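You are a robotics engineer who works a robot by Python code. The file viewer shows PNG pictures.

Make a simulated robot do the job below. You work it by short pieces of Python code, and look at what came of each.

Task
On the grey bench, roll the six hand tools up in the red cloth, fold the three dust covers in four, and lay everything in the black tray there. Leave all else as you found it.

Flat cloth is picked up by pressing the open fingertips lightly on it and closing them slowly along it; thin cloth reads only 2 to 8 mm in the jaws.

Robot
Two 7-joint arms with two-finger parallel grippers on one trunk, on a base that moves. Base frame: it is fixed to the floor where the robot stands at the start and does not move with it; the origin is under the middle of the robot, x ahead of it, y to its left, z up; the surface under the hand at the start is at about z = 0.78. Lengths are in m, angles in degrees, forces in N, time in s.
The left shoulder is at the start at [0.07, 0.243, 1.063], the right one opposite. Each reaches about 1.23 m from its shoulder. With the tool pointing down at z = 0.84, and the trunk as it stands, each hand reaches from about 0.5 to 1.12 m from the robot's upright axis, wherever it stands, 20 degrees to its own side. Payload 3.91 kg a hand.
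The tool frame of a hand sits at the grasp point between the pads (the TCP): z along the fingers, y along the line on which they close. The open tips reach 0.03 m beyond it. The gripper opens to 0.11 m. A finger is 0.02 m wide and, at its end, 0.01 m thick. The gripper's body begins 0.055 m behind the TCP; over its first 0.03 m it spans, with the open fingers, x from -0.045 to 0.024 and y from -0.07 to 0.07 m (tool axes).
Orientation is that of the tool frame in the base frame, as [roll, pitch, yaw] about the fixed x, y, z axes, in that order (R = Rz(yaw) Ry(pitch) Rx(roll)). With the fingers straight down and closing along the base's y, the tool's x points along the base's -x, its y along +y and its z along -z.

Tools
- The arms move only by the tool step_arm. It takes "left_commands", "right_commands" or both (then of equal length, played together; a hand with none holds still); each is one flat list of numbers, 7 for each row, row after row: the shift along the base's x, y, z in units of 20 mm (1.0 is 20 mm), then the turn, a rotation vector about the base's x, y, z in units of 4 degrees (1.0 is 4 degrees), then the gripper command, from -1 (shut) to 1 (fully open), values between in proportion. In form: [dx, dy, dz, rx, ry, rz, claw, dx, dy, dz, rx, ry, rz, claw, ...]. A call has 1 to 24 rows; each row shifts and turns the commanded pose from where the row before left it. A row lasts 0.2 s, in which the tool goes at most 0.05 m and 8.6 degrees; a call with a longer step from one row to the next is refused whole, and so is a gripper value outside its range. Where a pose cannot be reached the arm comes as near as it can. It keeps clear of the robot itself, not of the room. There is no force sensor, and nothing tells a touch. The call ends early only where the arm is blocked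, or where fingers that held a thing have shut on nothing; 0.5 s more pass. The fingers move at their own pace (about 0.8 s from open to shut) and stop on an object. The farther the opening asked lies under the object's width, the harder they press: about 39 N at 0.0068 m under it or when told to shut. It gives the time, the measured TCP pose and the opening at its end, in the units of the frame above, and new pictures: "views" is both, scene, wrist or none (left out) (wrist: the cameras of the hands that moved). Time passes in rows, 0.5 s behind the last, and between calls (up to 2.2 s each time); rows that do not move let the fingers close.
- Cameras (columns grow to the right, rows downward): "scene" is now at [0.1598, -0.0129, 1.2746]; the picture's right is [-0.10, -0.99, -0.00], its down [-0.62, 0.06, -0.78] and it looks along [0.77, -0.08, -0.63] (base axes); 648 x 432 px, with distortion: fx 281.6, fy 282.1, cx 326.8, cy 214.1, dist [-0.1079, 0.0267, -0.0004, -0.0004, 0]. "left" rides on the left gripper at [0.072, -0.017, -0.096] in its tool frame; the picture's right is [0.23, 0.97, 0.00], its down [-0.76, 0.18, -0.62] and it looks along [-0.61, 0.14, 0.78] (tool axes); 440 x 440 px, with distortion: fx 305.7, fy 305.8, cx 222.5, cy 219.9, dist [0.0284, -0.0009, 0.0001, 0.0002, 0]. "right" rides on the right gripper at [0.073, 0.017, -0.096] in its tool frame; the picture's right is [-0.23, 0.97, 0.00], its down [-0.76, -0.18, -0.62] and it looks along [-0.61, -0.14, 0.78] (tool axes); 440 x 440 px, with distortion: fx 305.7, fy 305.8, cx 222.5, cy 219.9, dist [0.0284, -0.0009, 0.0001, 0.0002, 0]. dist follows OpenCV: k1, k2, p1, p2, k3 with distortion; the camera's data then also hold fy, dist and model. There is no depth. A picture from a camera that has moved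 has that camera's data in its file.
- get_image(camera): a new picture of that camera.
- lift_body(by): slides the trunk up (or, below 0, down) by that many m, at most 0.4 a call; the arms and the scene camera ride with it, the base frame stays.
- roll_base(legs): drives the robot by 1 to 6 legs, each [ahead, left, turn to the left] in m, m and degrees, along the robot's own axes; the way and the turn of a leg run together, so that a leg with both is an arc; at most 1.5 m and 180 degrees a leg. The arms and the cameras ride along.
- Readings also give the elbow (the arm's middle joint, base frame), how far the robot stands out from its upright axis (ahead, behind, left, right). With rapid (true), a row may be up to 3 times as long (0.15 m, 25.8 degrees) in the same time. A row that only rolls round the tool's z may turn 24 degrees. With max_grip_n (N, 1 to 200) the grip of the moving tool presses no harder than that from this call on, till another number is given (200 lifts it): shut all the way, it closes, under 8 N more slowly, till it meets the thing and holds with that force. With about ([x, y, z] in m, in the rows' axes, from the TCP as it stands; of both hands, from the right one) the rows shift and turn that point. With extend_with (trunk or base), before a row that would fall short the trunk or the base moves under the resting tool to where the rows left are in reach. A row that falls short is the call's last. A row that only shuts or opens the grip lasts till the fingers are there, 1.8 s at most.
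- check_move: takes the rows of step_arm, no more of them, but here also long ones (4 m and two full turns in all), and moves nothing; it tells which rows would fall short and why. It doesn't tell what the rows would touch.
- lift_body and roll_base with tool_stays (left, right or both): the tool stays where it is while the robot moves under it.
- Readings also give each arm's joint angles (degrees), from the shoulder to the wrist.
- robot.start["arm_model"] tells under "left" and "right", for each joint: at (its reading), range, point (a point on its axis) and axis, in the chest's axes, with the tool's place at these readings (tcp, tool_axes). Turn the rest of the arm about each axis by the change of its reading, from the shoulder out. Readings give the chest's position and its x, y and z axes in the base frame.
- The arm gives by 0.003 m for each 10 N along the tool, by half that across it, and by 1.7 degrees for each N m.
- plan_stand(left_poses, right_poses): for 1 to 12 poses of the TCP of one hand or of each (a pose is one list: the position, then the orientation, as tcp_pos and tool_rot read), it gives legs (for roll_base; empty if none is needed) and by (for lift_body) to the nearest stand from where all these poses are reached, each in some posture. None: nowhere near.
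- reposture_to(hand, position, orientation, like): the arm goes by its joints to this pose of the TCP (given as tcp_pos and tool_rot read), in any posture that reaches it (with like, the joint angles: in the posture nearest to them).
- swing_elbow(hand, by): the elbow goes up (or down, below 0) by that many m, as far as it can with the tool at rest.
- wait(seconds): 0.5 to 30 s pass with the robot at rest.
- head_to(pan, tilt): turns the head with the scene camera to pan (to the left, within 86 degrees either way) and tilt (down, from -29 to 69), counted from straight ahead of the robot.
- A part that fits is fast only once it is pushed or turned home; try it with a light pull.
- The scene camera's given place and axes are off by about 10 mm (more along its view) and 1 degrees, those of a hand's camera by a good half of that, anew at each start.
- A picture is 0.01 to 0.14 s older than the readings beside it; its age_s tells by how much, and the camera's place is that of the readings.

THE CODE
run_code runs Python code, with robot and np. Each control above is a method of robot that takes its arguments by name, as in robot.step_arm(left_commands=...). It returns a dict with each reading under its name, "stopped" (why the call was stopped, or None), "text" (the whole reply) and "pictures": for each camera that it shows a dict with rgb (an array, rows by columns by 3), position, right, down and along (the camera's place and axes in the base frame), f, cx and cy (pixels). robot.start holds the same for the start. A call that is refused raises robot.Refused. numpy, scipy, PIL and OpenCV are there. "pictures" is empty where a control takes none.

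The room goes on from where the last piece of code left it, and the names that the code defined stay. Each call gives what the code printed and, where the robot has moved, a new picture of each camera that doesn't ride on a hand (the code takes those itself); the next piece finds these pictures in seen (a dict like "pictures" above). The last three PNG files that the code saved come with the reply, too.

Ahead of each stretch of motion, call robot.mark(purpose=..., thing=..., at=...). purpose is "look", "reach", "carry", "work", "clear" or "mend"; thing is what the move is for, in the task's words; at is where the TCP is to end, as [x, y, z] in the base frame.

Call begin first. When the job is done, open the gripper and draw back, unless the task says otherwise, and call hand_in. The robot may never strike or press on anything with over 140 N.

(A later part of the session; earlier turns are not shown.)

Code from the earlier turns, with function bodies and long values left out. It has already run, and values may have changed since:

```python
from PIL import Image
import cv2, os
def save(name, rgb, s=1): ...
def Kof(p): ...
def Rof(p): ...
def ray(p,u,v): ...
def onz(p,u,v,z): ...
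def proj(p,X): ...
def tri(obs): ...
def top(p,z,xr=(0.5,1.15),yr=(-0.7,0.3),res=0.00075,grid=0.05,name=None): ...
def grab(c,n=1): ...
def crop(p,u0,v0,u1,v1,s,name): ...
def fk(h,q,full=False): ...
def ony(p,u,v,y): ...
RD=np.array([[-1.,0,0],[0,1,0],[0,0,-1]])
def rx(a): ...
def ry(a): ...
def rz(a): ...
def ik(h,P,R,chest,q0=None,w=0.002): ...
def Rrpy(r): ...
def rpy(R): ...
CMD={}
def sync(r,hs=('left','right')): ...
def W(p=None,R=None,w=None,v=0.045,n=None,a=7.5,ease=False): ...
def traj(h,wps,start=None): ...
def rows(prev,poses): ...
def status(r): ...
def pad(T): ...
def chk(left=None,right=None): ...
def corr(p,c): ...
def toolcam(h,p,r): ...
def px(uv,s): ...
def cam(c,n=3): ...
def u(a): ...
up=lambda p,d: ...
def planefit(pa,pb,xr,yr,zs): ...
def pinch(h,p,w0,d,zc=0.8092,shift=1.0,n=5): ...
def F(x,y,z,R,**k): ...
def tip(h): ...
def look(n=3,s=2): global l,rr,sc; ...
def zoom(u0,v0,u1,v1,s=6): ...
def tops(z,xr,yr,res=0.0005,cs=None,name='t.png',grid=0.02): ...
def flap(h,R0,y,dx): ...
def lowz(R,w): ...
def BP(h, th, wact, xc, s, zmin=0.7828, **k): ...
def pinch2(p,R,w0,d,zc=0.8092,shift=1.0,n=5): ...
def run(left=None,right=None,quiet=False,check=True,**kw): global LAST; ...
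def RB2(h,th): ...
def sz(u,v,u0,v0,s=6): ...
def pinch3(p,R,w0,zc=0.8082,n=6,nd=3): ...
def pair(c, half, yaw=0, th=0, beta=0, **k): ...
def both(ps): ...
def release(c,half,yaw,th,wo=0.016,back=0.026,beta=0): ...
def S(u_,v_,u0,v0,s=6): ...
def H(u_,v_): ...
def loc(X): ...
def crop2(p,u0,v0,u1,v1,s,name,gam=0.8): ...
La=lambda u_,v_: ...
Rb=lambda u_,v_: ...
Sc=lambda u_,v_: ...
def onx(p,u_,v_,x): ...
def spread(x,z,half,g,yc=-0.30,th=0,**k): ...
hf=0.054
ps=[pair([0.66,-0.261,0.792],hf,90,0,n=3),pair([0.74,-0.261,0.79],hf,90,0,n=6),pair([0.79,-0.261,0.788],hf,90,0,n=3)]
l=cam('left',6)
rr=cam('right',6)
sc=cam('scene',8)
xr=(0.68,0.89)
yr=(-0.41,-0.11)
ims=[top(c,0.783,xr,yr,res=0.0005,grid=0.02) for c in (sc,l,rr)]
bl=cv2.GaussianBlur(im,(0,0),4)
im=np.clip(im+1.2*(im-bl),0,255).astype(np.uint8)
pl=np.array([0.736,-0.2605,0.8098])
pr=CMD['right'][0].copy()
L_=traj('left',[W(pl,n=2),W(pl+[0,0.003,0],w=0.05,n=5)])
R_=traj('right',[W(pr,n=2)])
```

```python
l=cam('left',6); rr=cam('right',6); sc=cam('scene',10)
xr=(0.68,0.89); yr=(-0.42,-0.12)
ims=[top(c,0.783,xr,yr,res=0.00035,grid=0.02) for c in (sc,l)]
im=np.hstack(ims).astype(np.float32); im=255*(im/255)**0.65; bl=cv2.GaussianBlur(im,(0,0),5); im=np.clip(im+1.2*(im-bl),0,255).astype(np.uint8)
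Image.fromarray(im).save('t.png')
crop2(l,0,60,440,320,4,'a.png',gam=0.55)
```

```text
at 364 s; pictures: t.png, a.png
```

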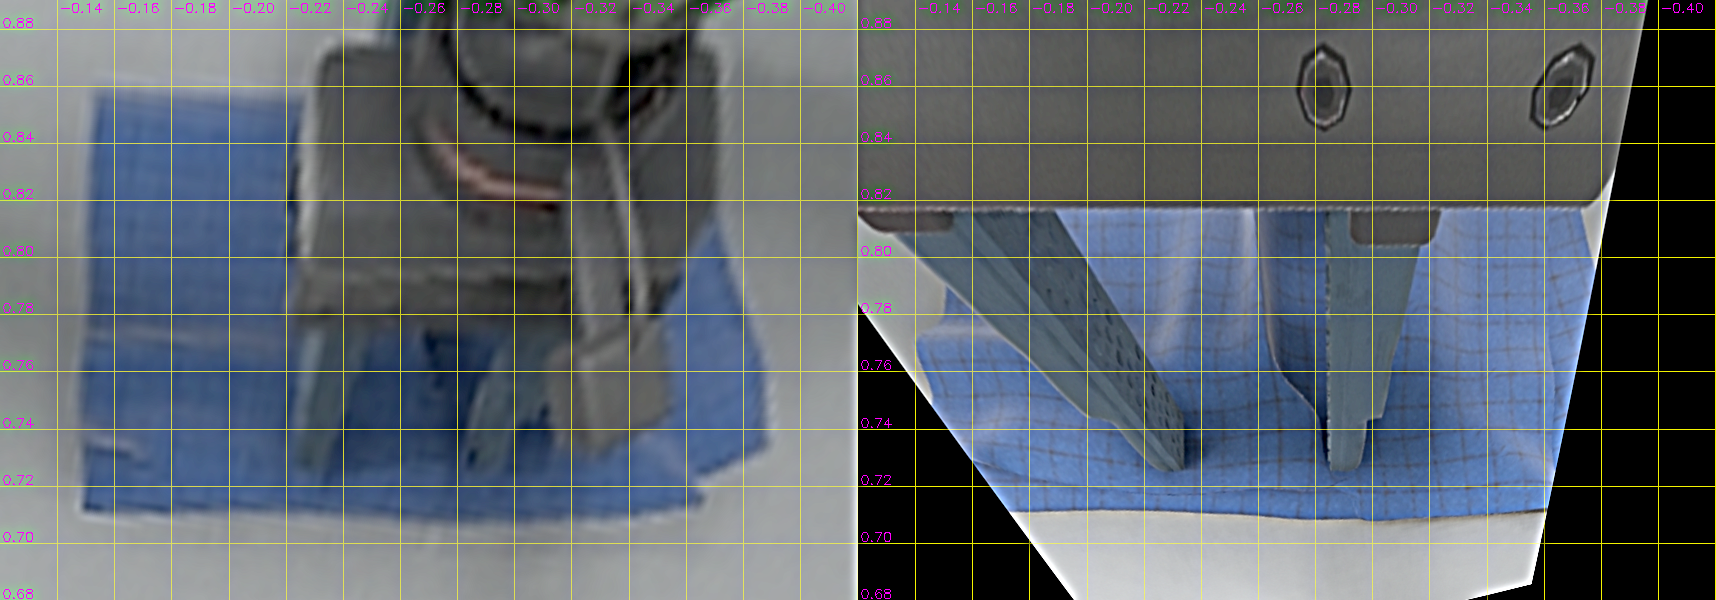

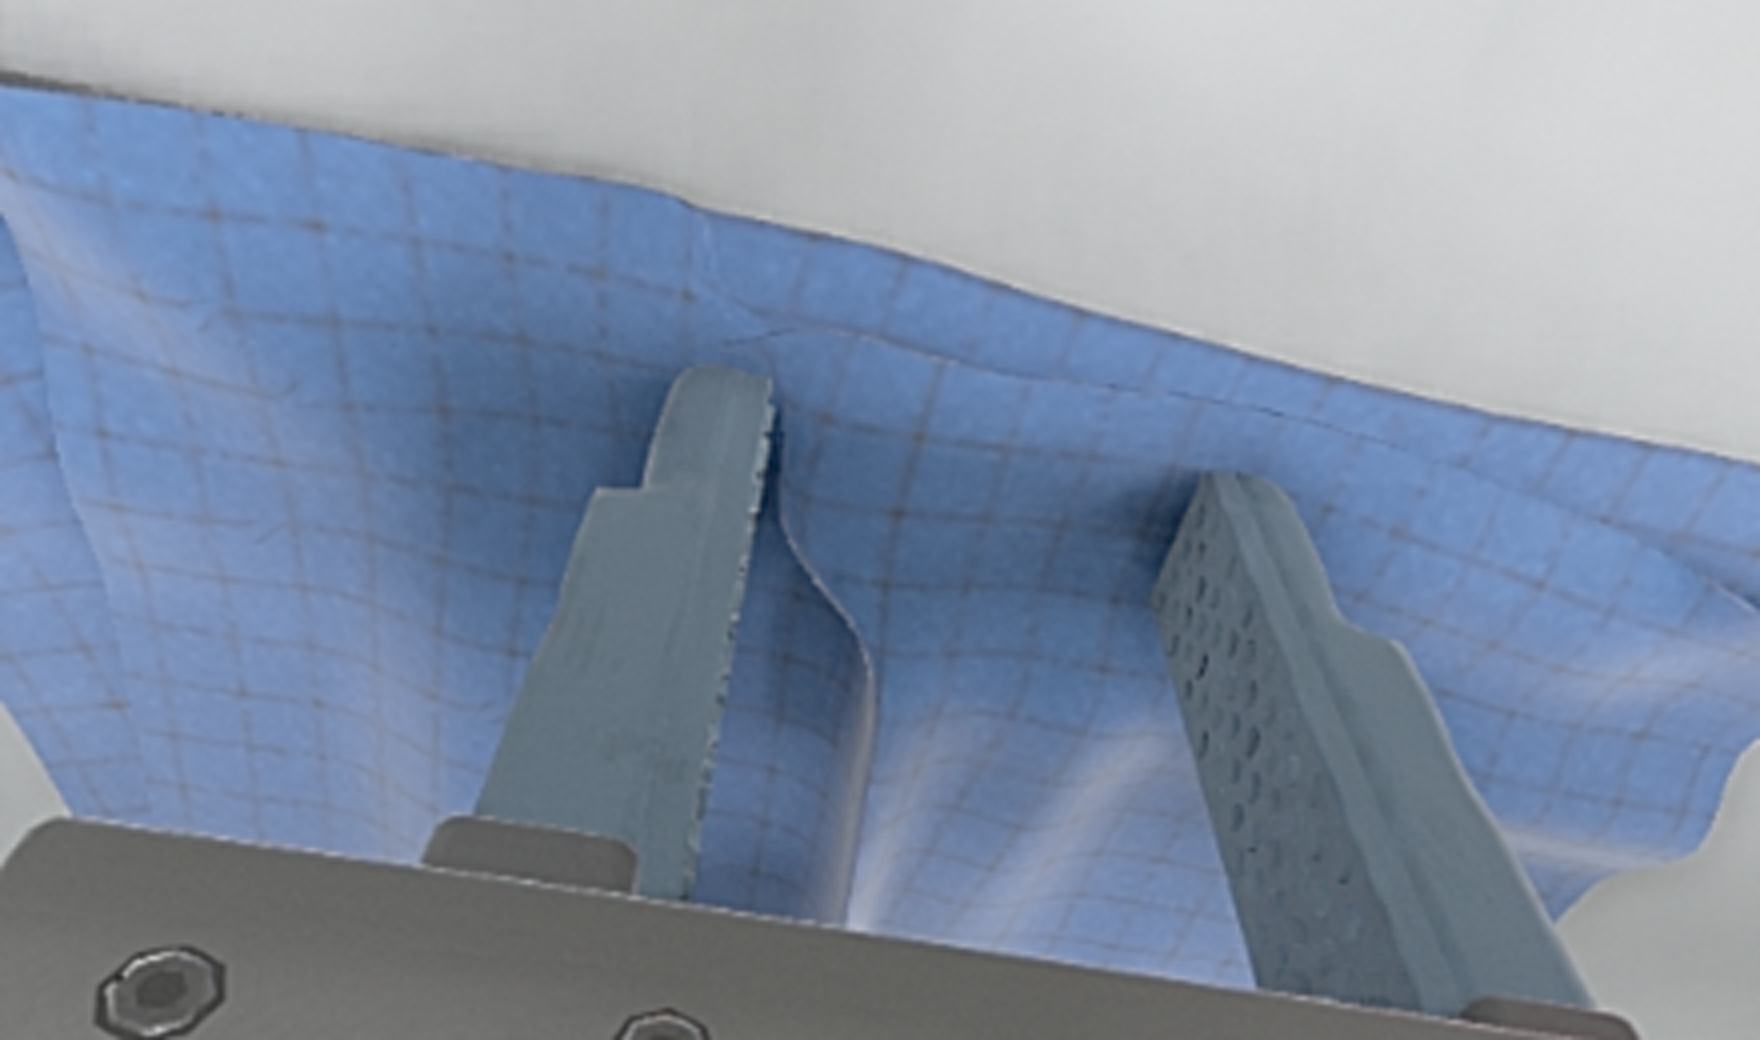

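```python
run(left=traj('left',[W([0.736,-0.259,0.822],n=1),W([0.738,-0.268,0.845],w=0.04,n=2)]))
l=cam('left',6); sc=cam('scene',8)
xr=(0.68,0.89); yr=(-0.42,-0.12)
def enh(im,g=0.65,s=5,k=1.2):
    im=im.astype(np.float32); im=255*(im/255)**g; bl=cv2.GaussianBlur(im,(0,0),s); return np.clip(im+k*(im-bl),0,255).astype(np.uint8)
Image.fromarray(enh(np.hstack([top(c,0.783,xr,yr,res=0.00035,grid=0.02) for c in (sc,l)]))).save('t.png')
crop2(l,0,40,440,320,4,'a.png',gam=0.55)
```

```text
t=364.8 stop=None
 left p=[ 0.7377 -0.2698  0.844 ] err_mm=[-0.3 -1.8 -1. ] rot_err=[ 0.1  0.1 -0. ] w=0.0402 q=[  86   10 -102  112   81  -80  103] el=[0.8  0.22 1.14]
 right p=[ 0.8423 -0.2603  0.8135] err_mm=[-1.7  0.7  0. ] rot_err=[0.2 0.  0.2] w=0.0019 q=[  86   49 -106  119   78  -75 -108] el=[ 0.65 -0.71  1.14]
at 365 s; pictures: scene, t.png, a.png
```

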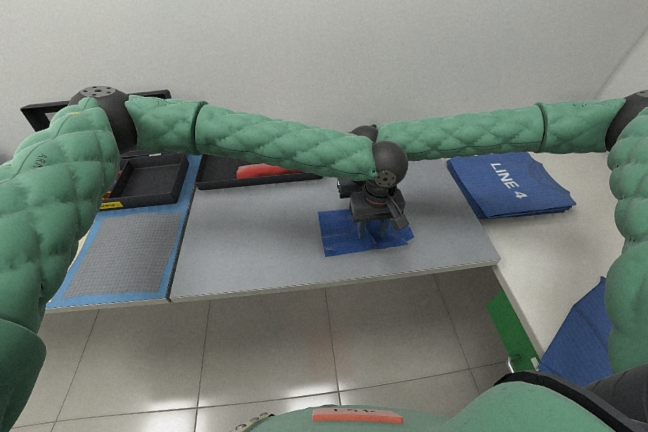

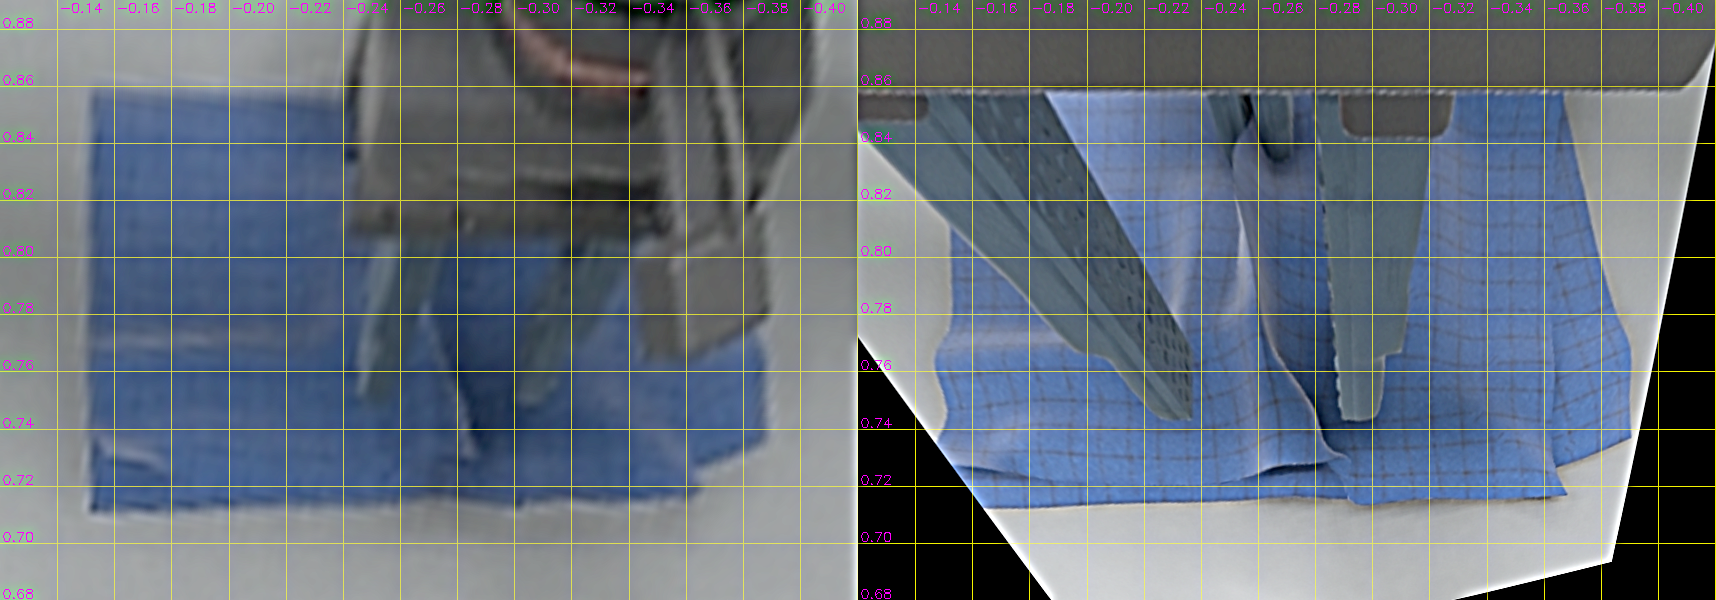

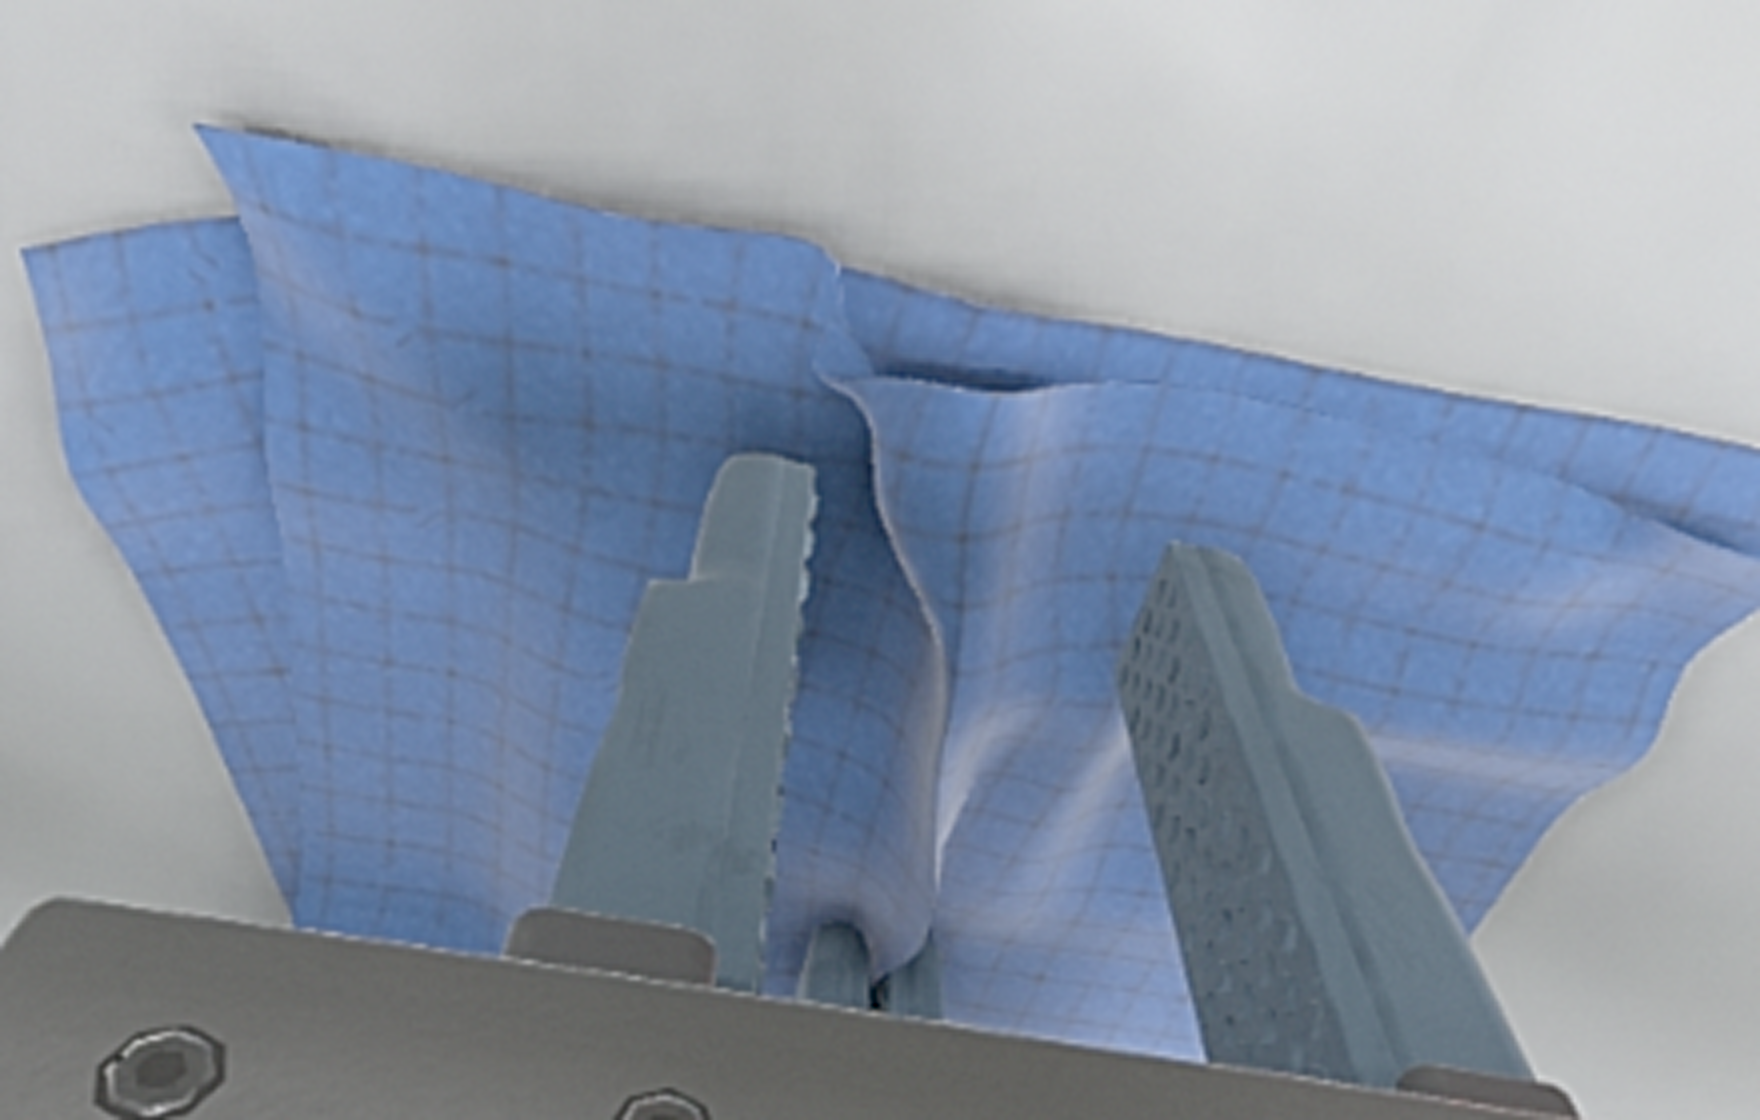

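```python
Rt=rx(-0.6)@RD
z0=0.8068
L_=traj('left',[W([0.741,-0.2705,0.82],Rt,0.046,n=2),W([0.741,-0.2705,z0],n=2),W(n=1),W([0.743,-0.2825,z0],w=0.070,n=5),W(n=1),W([0.743,-0.281,0.822],RD,n=1),W([0.741,-0.269,0.845],w=0.04,n=2)])
run(left=L_)
l=cam('left',6); sc=cam('scene',8)
Image.fromarray(enh(np.hstack([top(c,0.783,xr,yr,res=0.00035,grid=0.02) for c in (sc,l)]))).save('t.png')
crop2(l,0,40,440,320,4,'a.png',gam=0.55)
```

```text
Traceback (most recent call last):
  File "code119", line 4, in <module>
    run(left=L_)
    ~~~^^^^^^^^^
  File "code55", line 11, in run
    if 'every row is in reach' not in c['text']: raise RuntimeError('NOT RUN: '+c['text'])
                                                 ^^^^^^^^^^^^^^^^^^^^^^^^^^^^^^^^^^^^^^^^^
RuntimeError: NOT RUN: left hand would fall short: row 12 (row 12: the arm would meet the other arm; short by 0.008 m and 0.0 degrees; another posture of the arm reaches the last pose; with extend_with the robot looks for a place from which the rows are in reach)
at 365 s; pictures: scene
```

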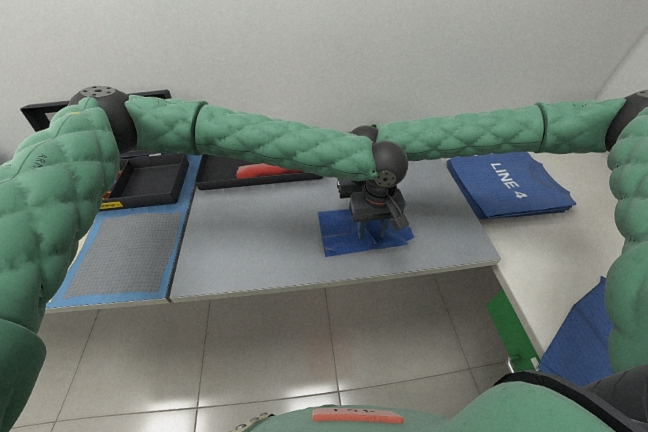

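```python
L_=traj('left',[W([0.738,-0.2705,0.82],Rt,0.046,n=2),W([0.738,-0.2705,z0],n=2),W(n=1),W([0.7385,-0.2825,z0],w=0.070,n=5),W(n=1),W([0.738,-0.281,0.822],RD,n=1),W([0.738,-0.269,0.845],w=0.04,n=2)])
run(left=L_)
l=cam('left',6); sc=cam('scene',8)
Image.fromarray(enh(np.hstack([top(c,0.783,xr,yr,res=0.00035,grid=0.02) for c in (sc,l)]))).save('t.png')
crop2(l,0,40,440,320,4,'a.png',gam=0.55)
```

```text
t=368.1 stop=None
 left p=[ 0.7376 -0.2707  0.8439] err_mm=[-0.4 -1.7 -1.1] rot_err=[ 0.2 -0.3  0. ] w=0.0402 q=[  86   10 -102  112   81  -80  104] el=[0.8  0.22 1.14]
 right p=[ 0.8424 -0.2604  0.8137] err_mm=[-1.6  0.6  0.2] rot_err=[0.2 0.  0.2] w=0.0019 q=[  86   49 -106  119   78  -75 -108] el=[ 0.65 -0.71  1.14]
at 368 s; pictures: scene, t.png, a.png
```

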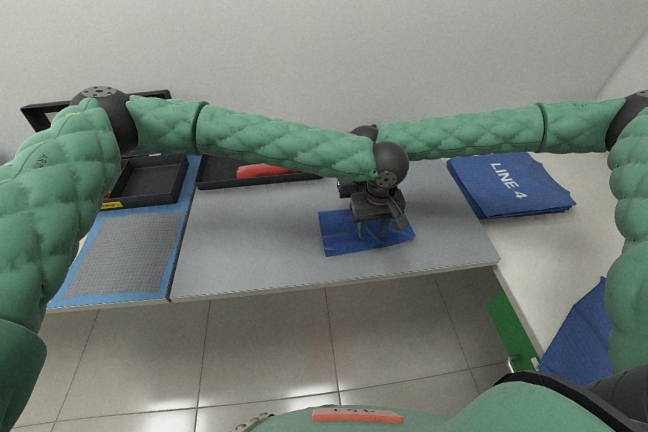

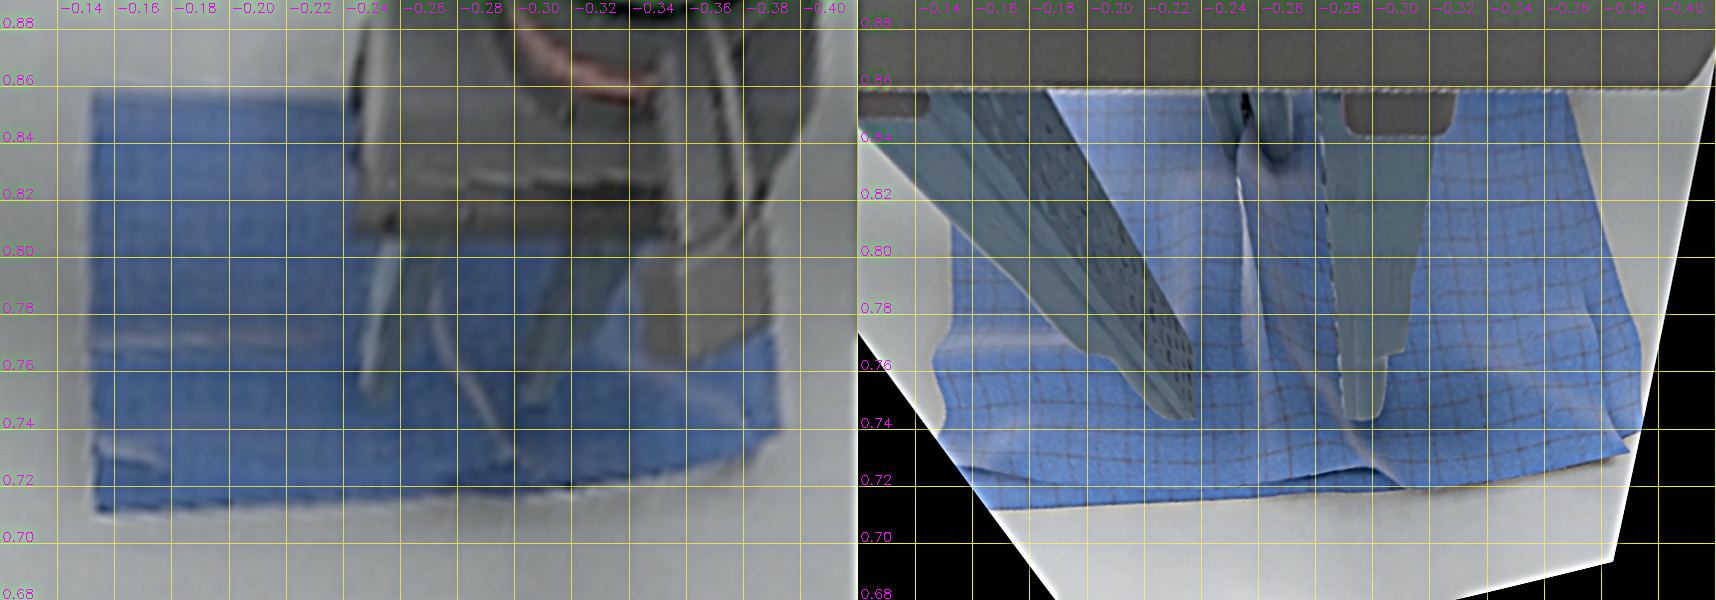

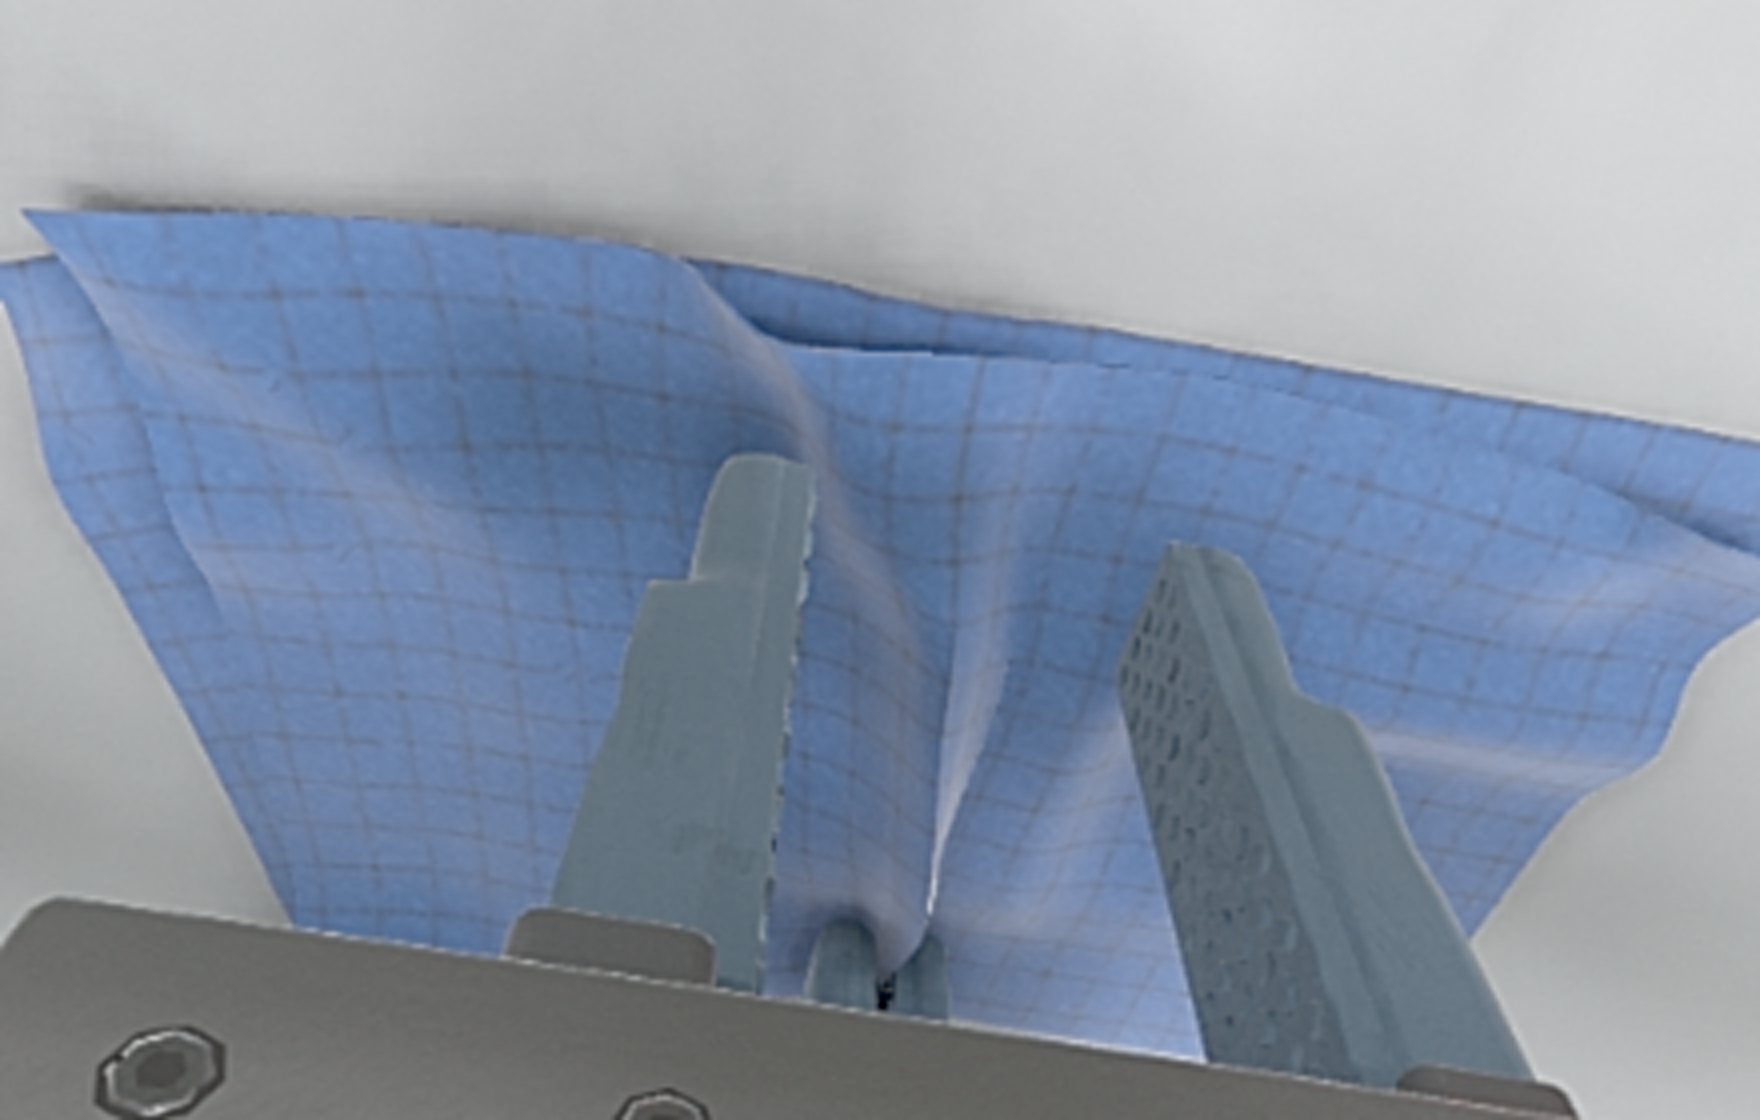

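```python
robot.mark(purpose='reach',thing='blue dust cover',at=[0.738,-0.27,0.81])
run(left=traj('left',pinch3([0.738,-0.2695],RD,0.040,zc=0.8075,n=6,nd=2)[:-1]))
look(2); zoom(300,185,440,285,7)
```

```text
t=370.9 stop=None
 left p=[ 0.7373 -0.2716  0.8119] err_mm=[-0.7 -2.1  4.4] rot_err=[-0.2 -0.2 -0. ] w=0.0022 q=[  84    9 -104  111   79  -78  103] el=[0.8  0.21 1.12]
 right p=[ 0.8423 -0.2601  0.8136] err_mm=[-1.7  0.9  0.1] rot_err=[0.2 0.  0.2] w=0.0019 q=[  86   49 -106  119   78  -75 -108] el=[ 0.65 -0.7   1.14]
at 371 s; pictures: scene, h.png, z.png
```

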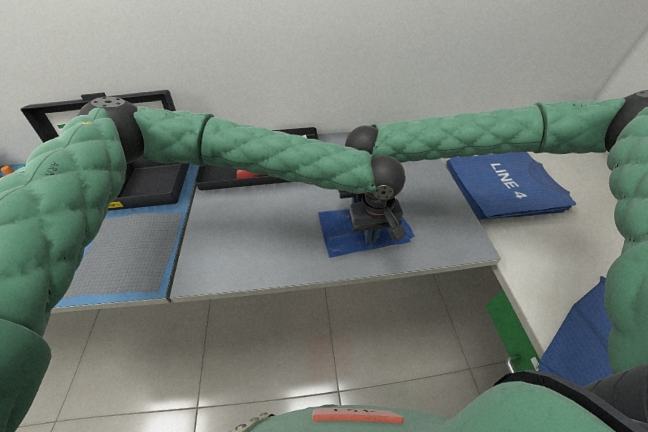

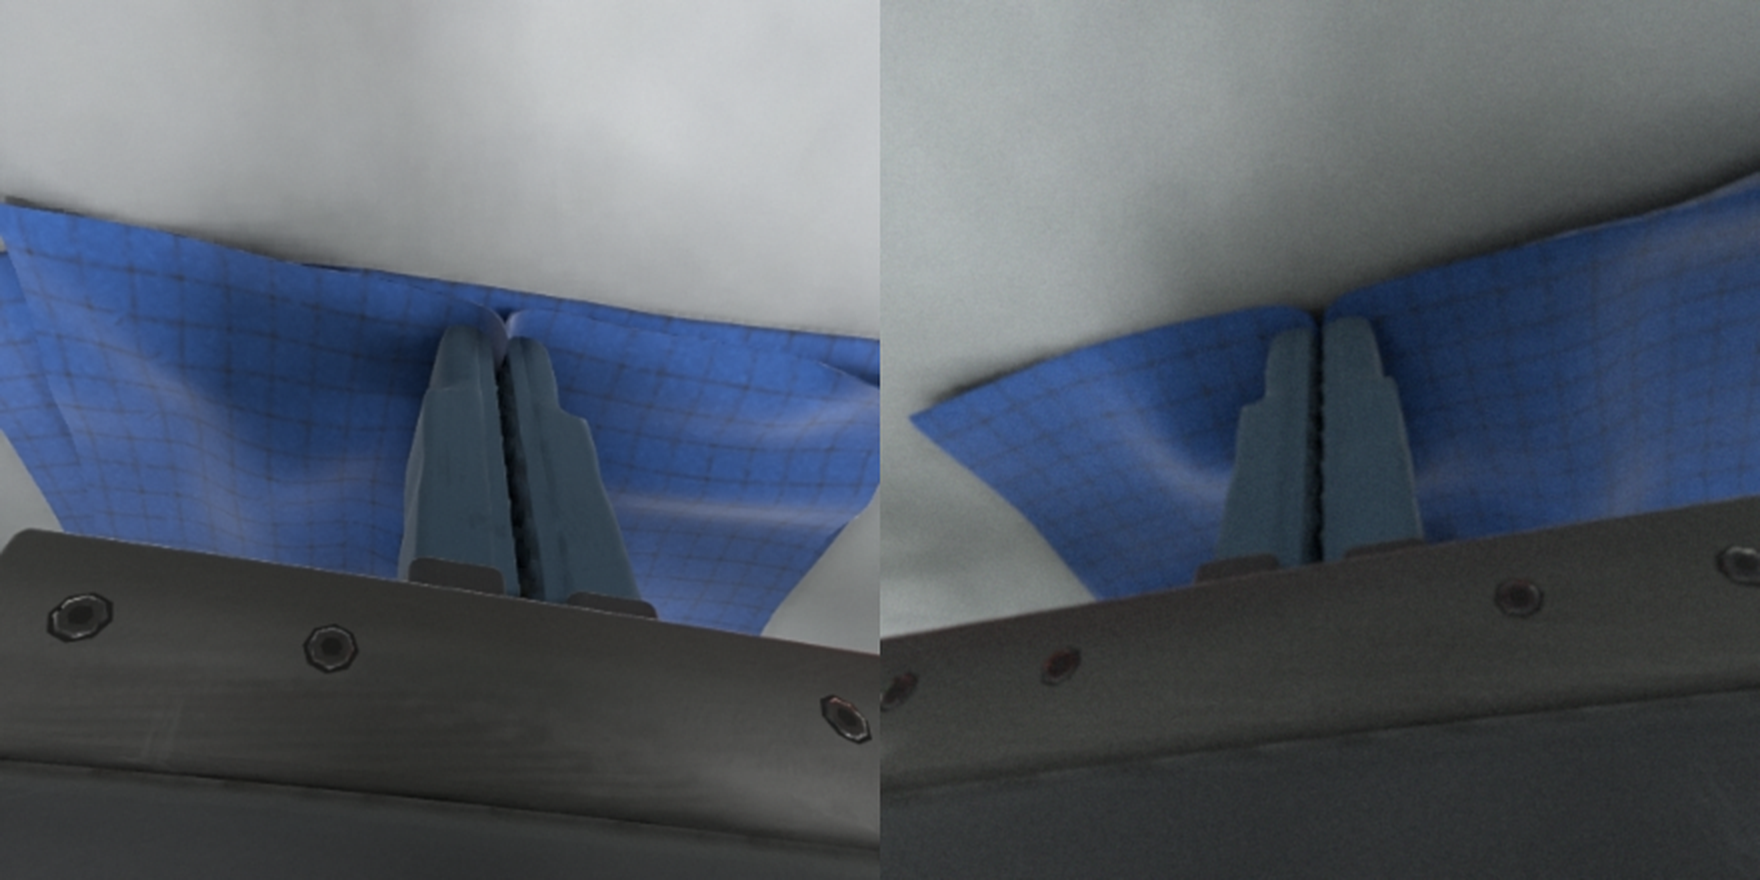

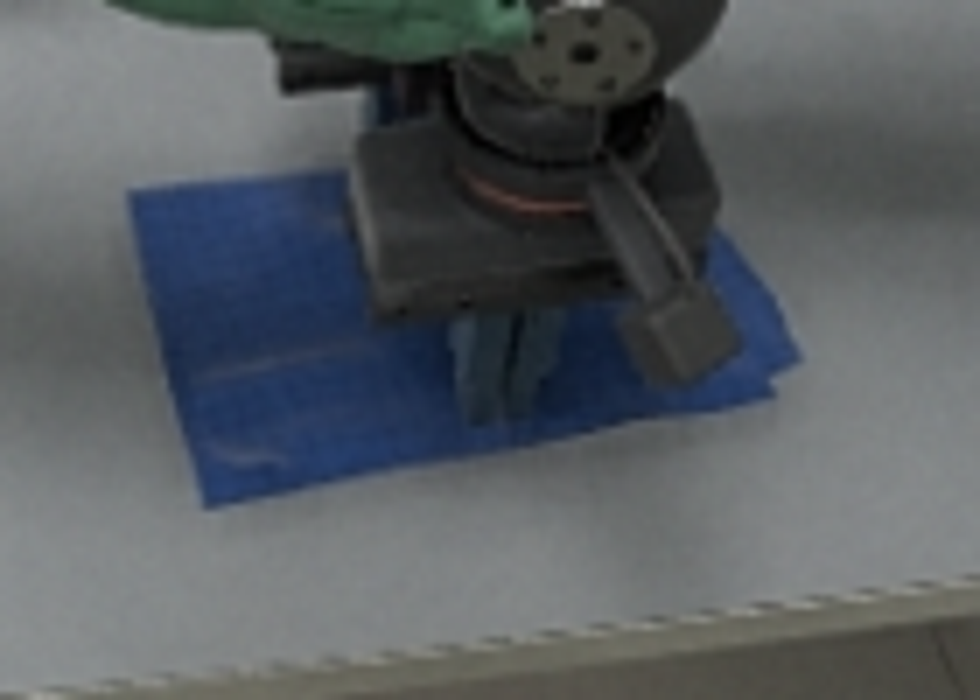

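```python
robot.mark(purpose='mend',thing='blue dust cover',at=[0.738,-0.277,0.87])
L_=traj('left',[W([0.738,-0.272,0.825],n=2),W([0.738,-0.276,0.868],n=4)])
R_=traj('right',[W([0.844,-0.261,0.827],n=2),W([0.844,-0.261,0.872],n=4)])
run(left=L_,right=R_)
look(3); sc=cam('scene',8); crop2(sc,315,195,425,275,11,'c.png',gam=0.5)
```

```text
t=372.6 stop=None
 left p=[ 0.737  -0.2776  0.8671] err_mm=[-1.  -1.6 -0.9] rot_err=[-0.  -0.2  0. ] w=0.0022 q=[  88    9 -101  112   83  -80  104] el=[0.81 0.21 1.15]
 right p=[ 0.8429 -0.2597  0.8721] err_mm=[-1.1  1.3  0.1] rot_err=[ 0.2 -0.1  0.2] w=0.0019 q=[  90   50 -103  121   83  -79 -108] el=[ 0.65 -0.71  1.17]
at 373 s; pictures: scene, h.png, c.png
```

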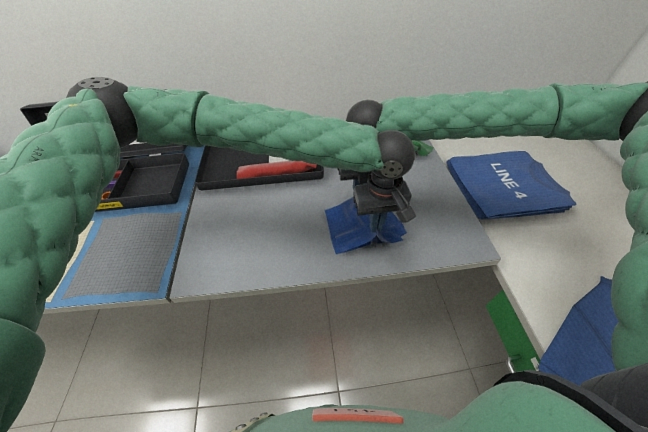

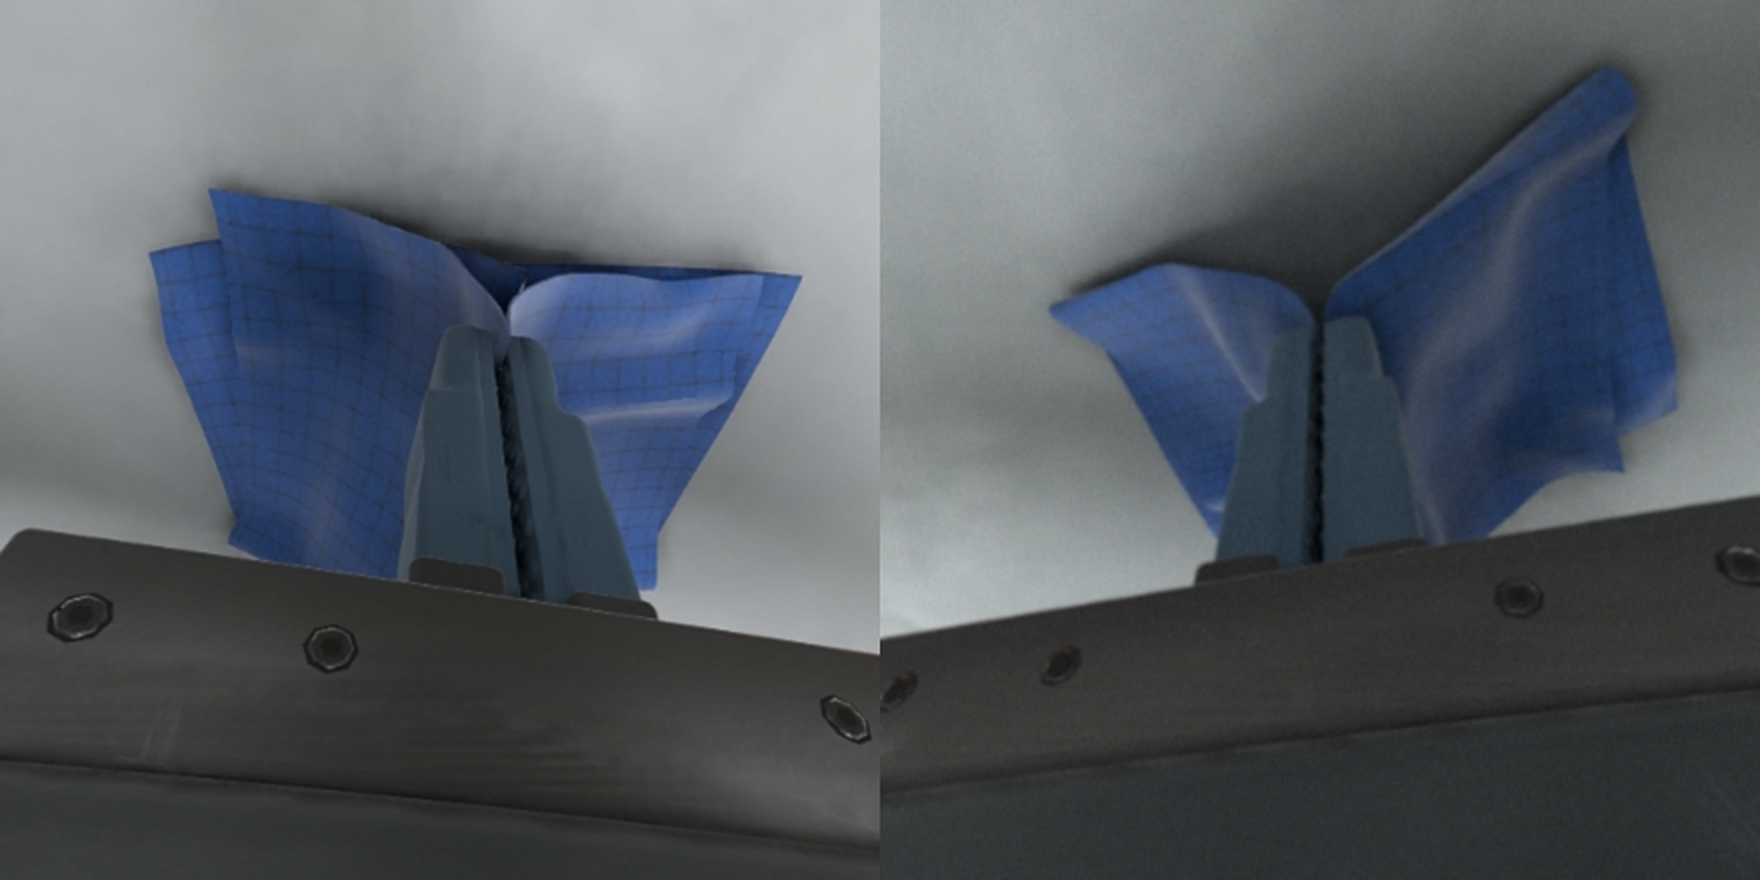

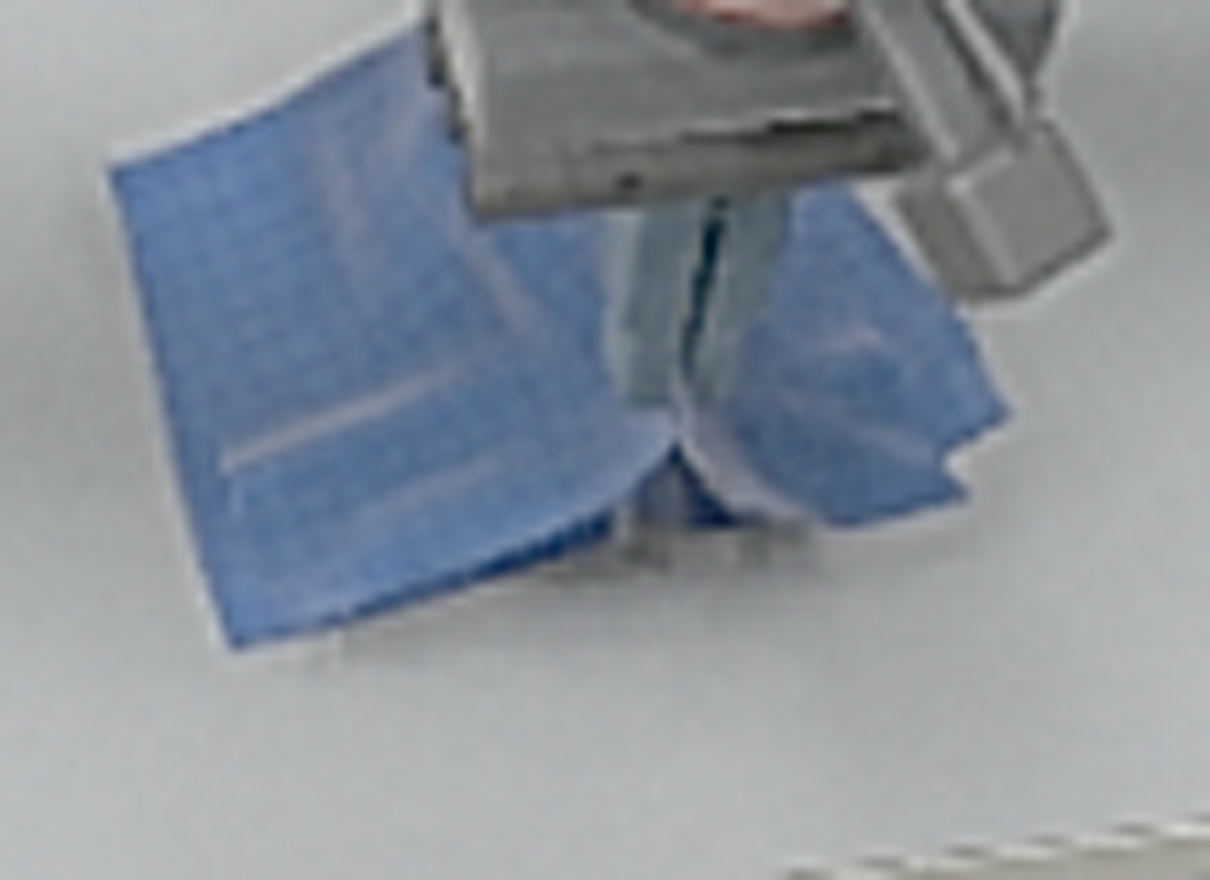

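```python
l=cam('left',6)
Sc=lambda u_,v_:(sc,*S(u_,v_,315,195,11))
for nm,p in [('bot R',H(150,253)),('top R',H(209,188)),('bot L',H(801,277)),('top L',H(762,277)),('foot L',Sc(612,545)),('foot R',Sc(680,528))]:
    print(nm,onz(*p,0.782).round(3))
for q in [(660,470),(650,490),(670,450)]:
    print(tri([H(524,284),Sc(*q)]))
crop2(l,200,110,320,190,9,'a.png',gam=0.4)
```

```text
bot R [ 0.754 -0.376  0.782]
top R [ 0.73  -0.358  0.782]
bot L [ 0.717 -0.18   0.782]
top L [ 0.719 -0.192  0.782]
foot L [ 0.731 -0.27   0.782]
foot R [ 0.733 -0.287  0.782]
(array([ 0.71911521, -0.27267596,  0.82697122]), [np.float64(0.00017944510601299263), np.float64(0.00017944510601294482)])
(array([ 0.72137538, -0.27140182,  0.81850507]), [np.float64(0.001381984352826485), np.float64(0.0013819843528267294)])
(array([ 0.71687335, -0.27391995,  0.83530642]), [np.float64(0.0009957169750909745), np.float64(0.0009957169750911305)])
at 373 s; pictures: a.png
```

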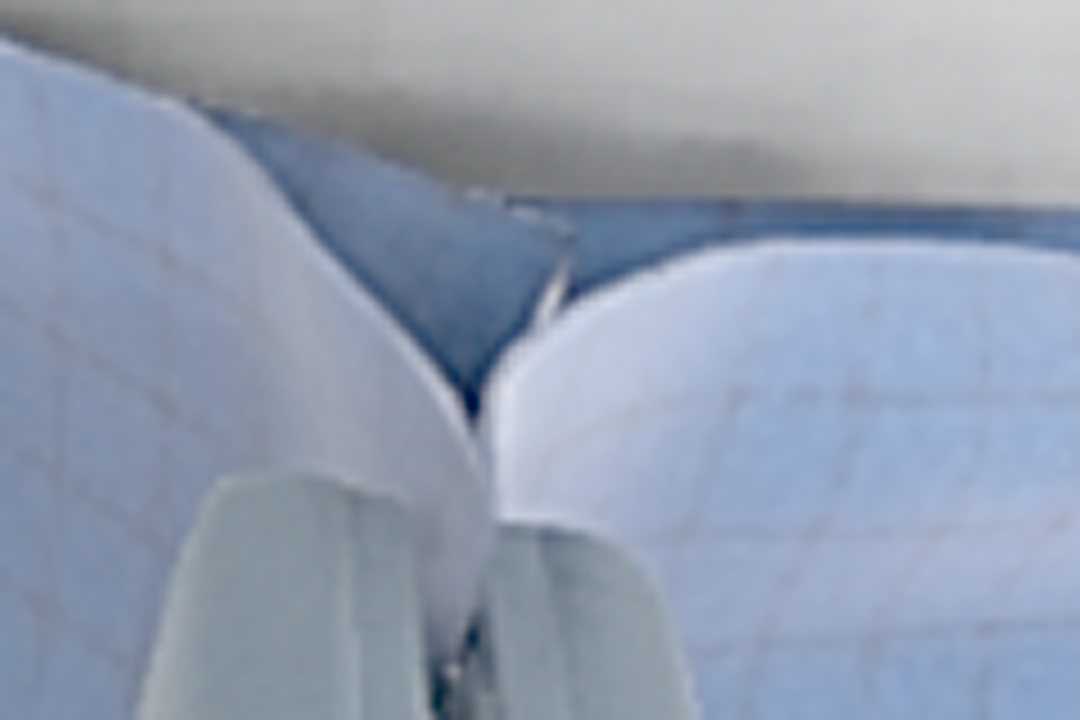

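```python
L_=traj('left',[W([0.738,-0.271,0.846],n=3),W([0.738,-0.270,0.842],w=0.026,n=2),W([0.738,-0.270,0.816],n=4),W(n=1)])
R_=traj('right',[W([0.844,-0.261,0.855],n=3),W([0.844,-0.261,0.852],n=2),W([0.844,-0.261,0.838],n=4),W(n=1)])
run(left=L_,right=R_)
look(3); sc=cam('scene',6); crop2(l,120,90,400,260,5,'a.png',gam=0.45); crop2(sc,315,195,425,275,11,'c.png',gam=0.5)
```

```text
t=375.0 stop=None
 left p=[ 0.7373 -0.2713  0.8153] err_mm=[-0.7 -1.3 -0.7] rot_err=[ 0.1 -0.1  0. ] w=0.0262 q=[  84    9 -104  111   79  -79  103] el=[0.8  0.22 1.12]
 right p=[ 0.8419 -0.2603  0.8374] err_mm=[-2.1  0.7 -0.6] rot_err=[0.2 0.  0.2] w=0.0019 q=[  88   49 -104  120   80  -77 -108] el=[ 0.65 -0.71  1.16]
at 375 s; pictures: scene, h.png, a.png, c.png
```

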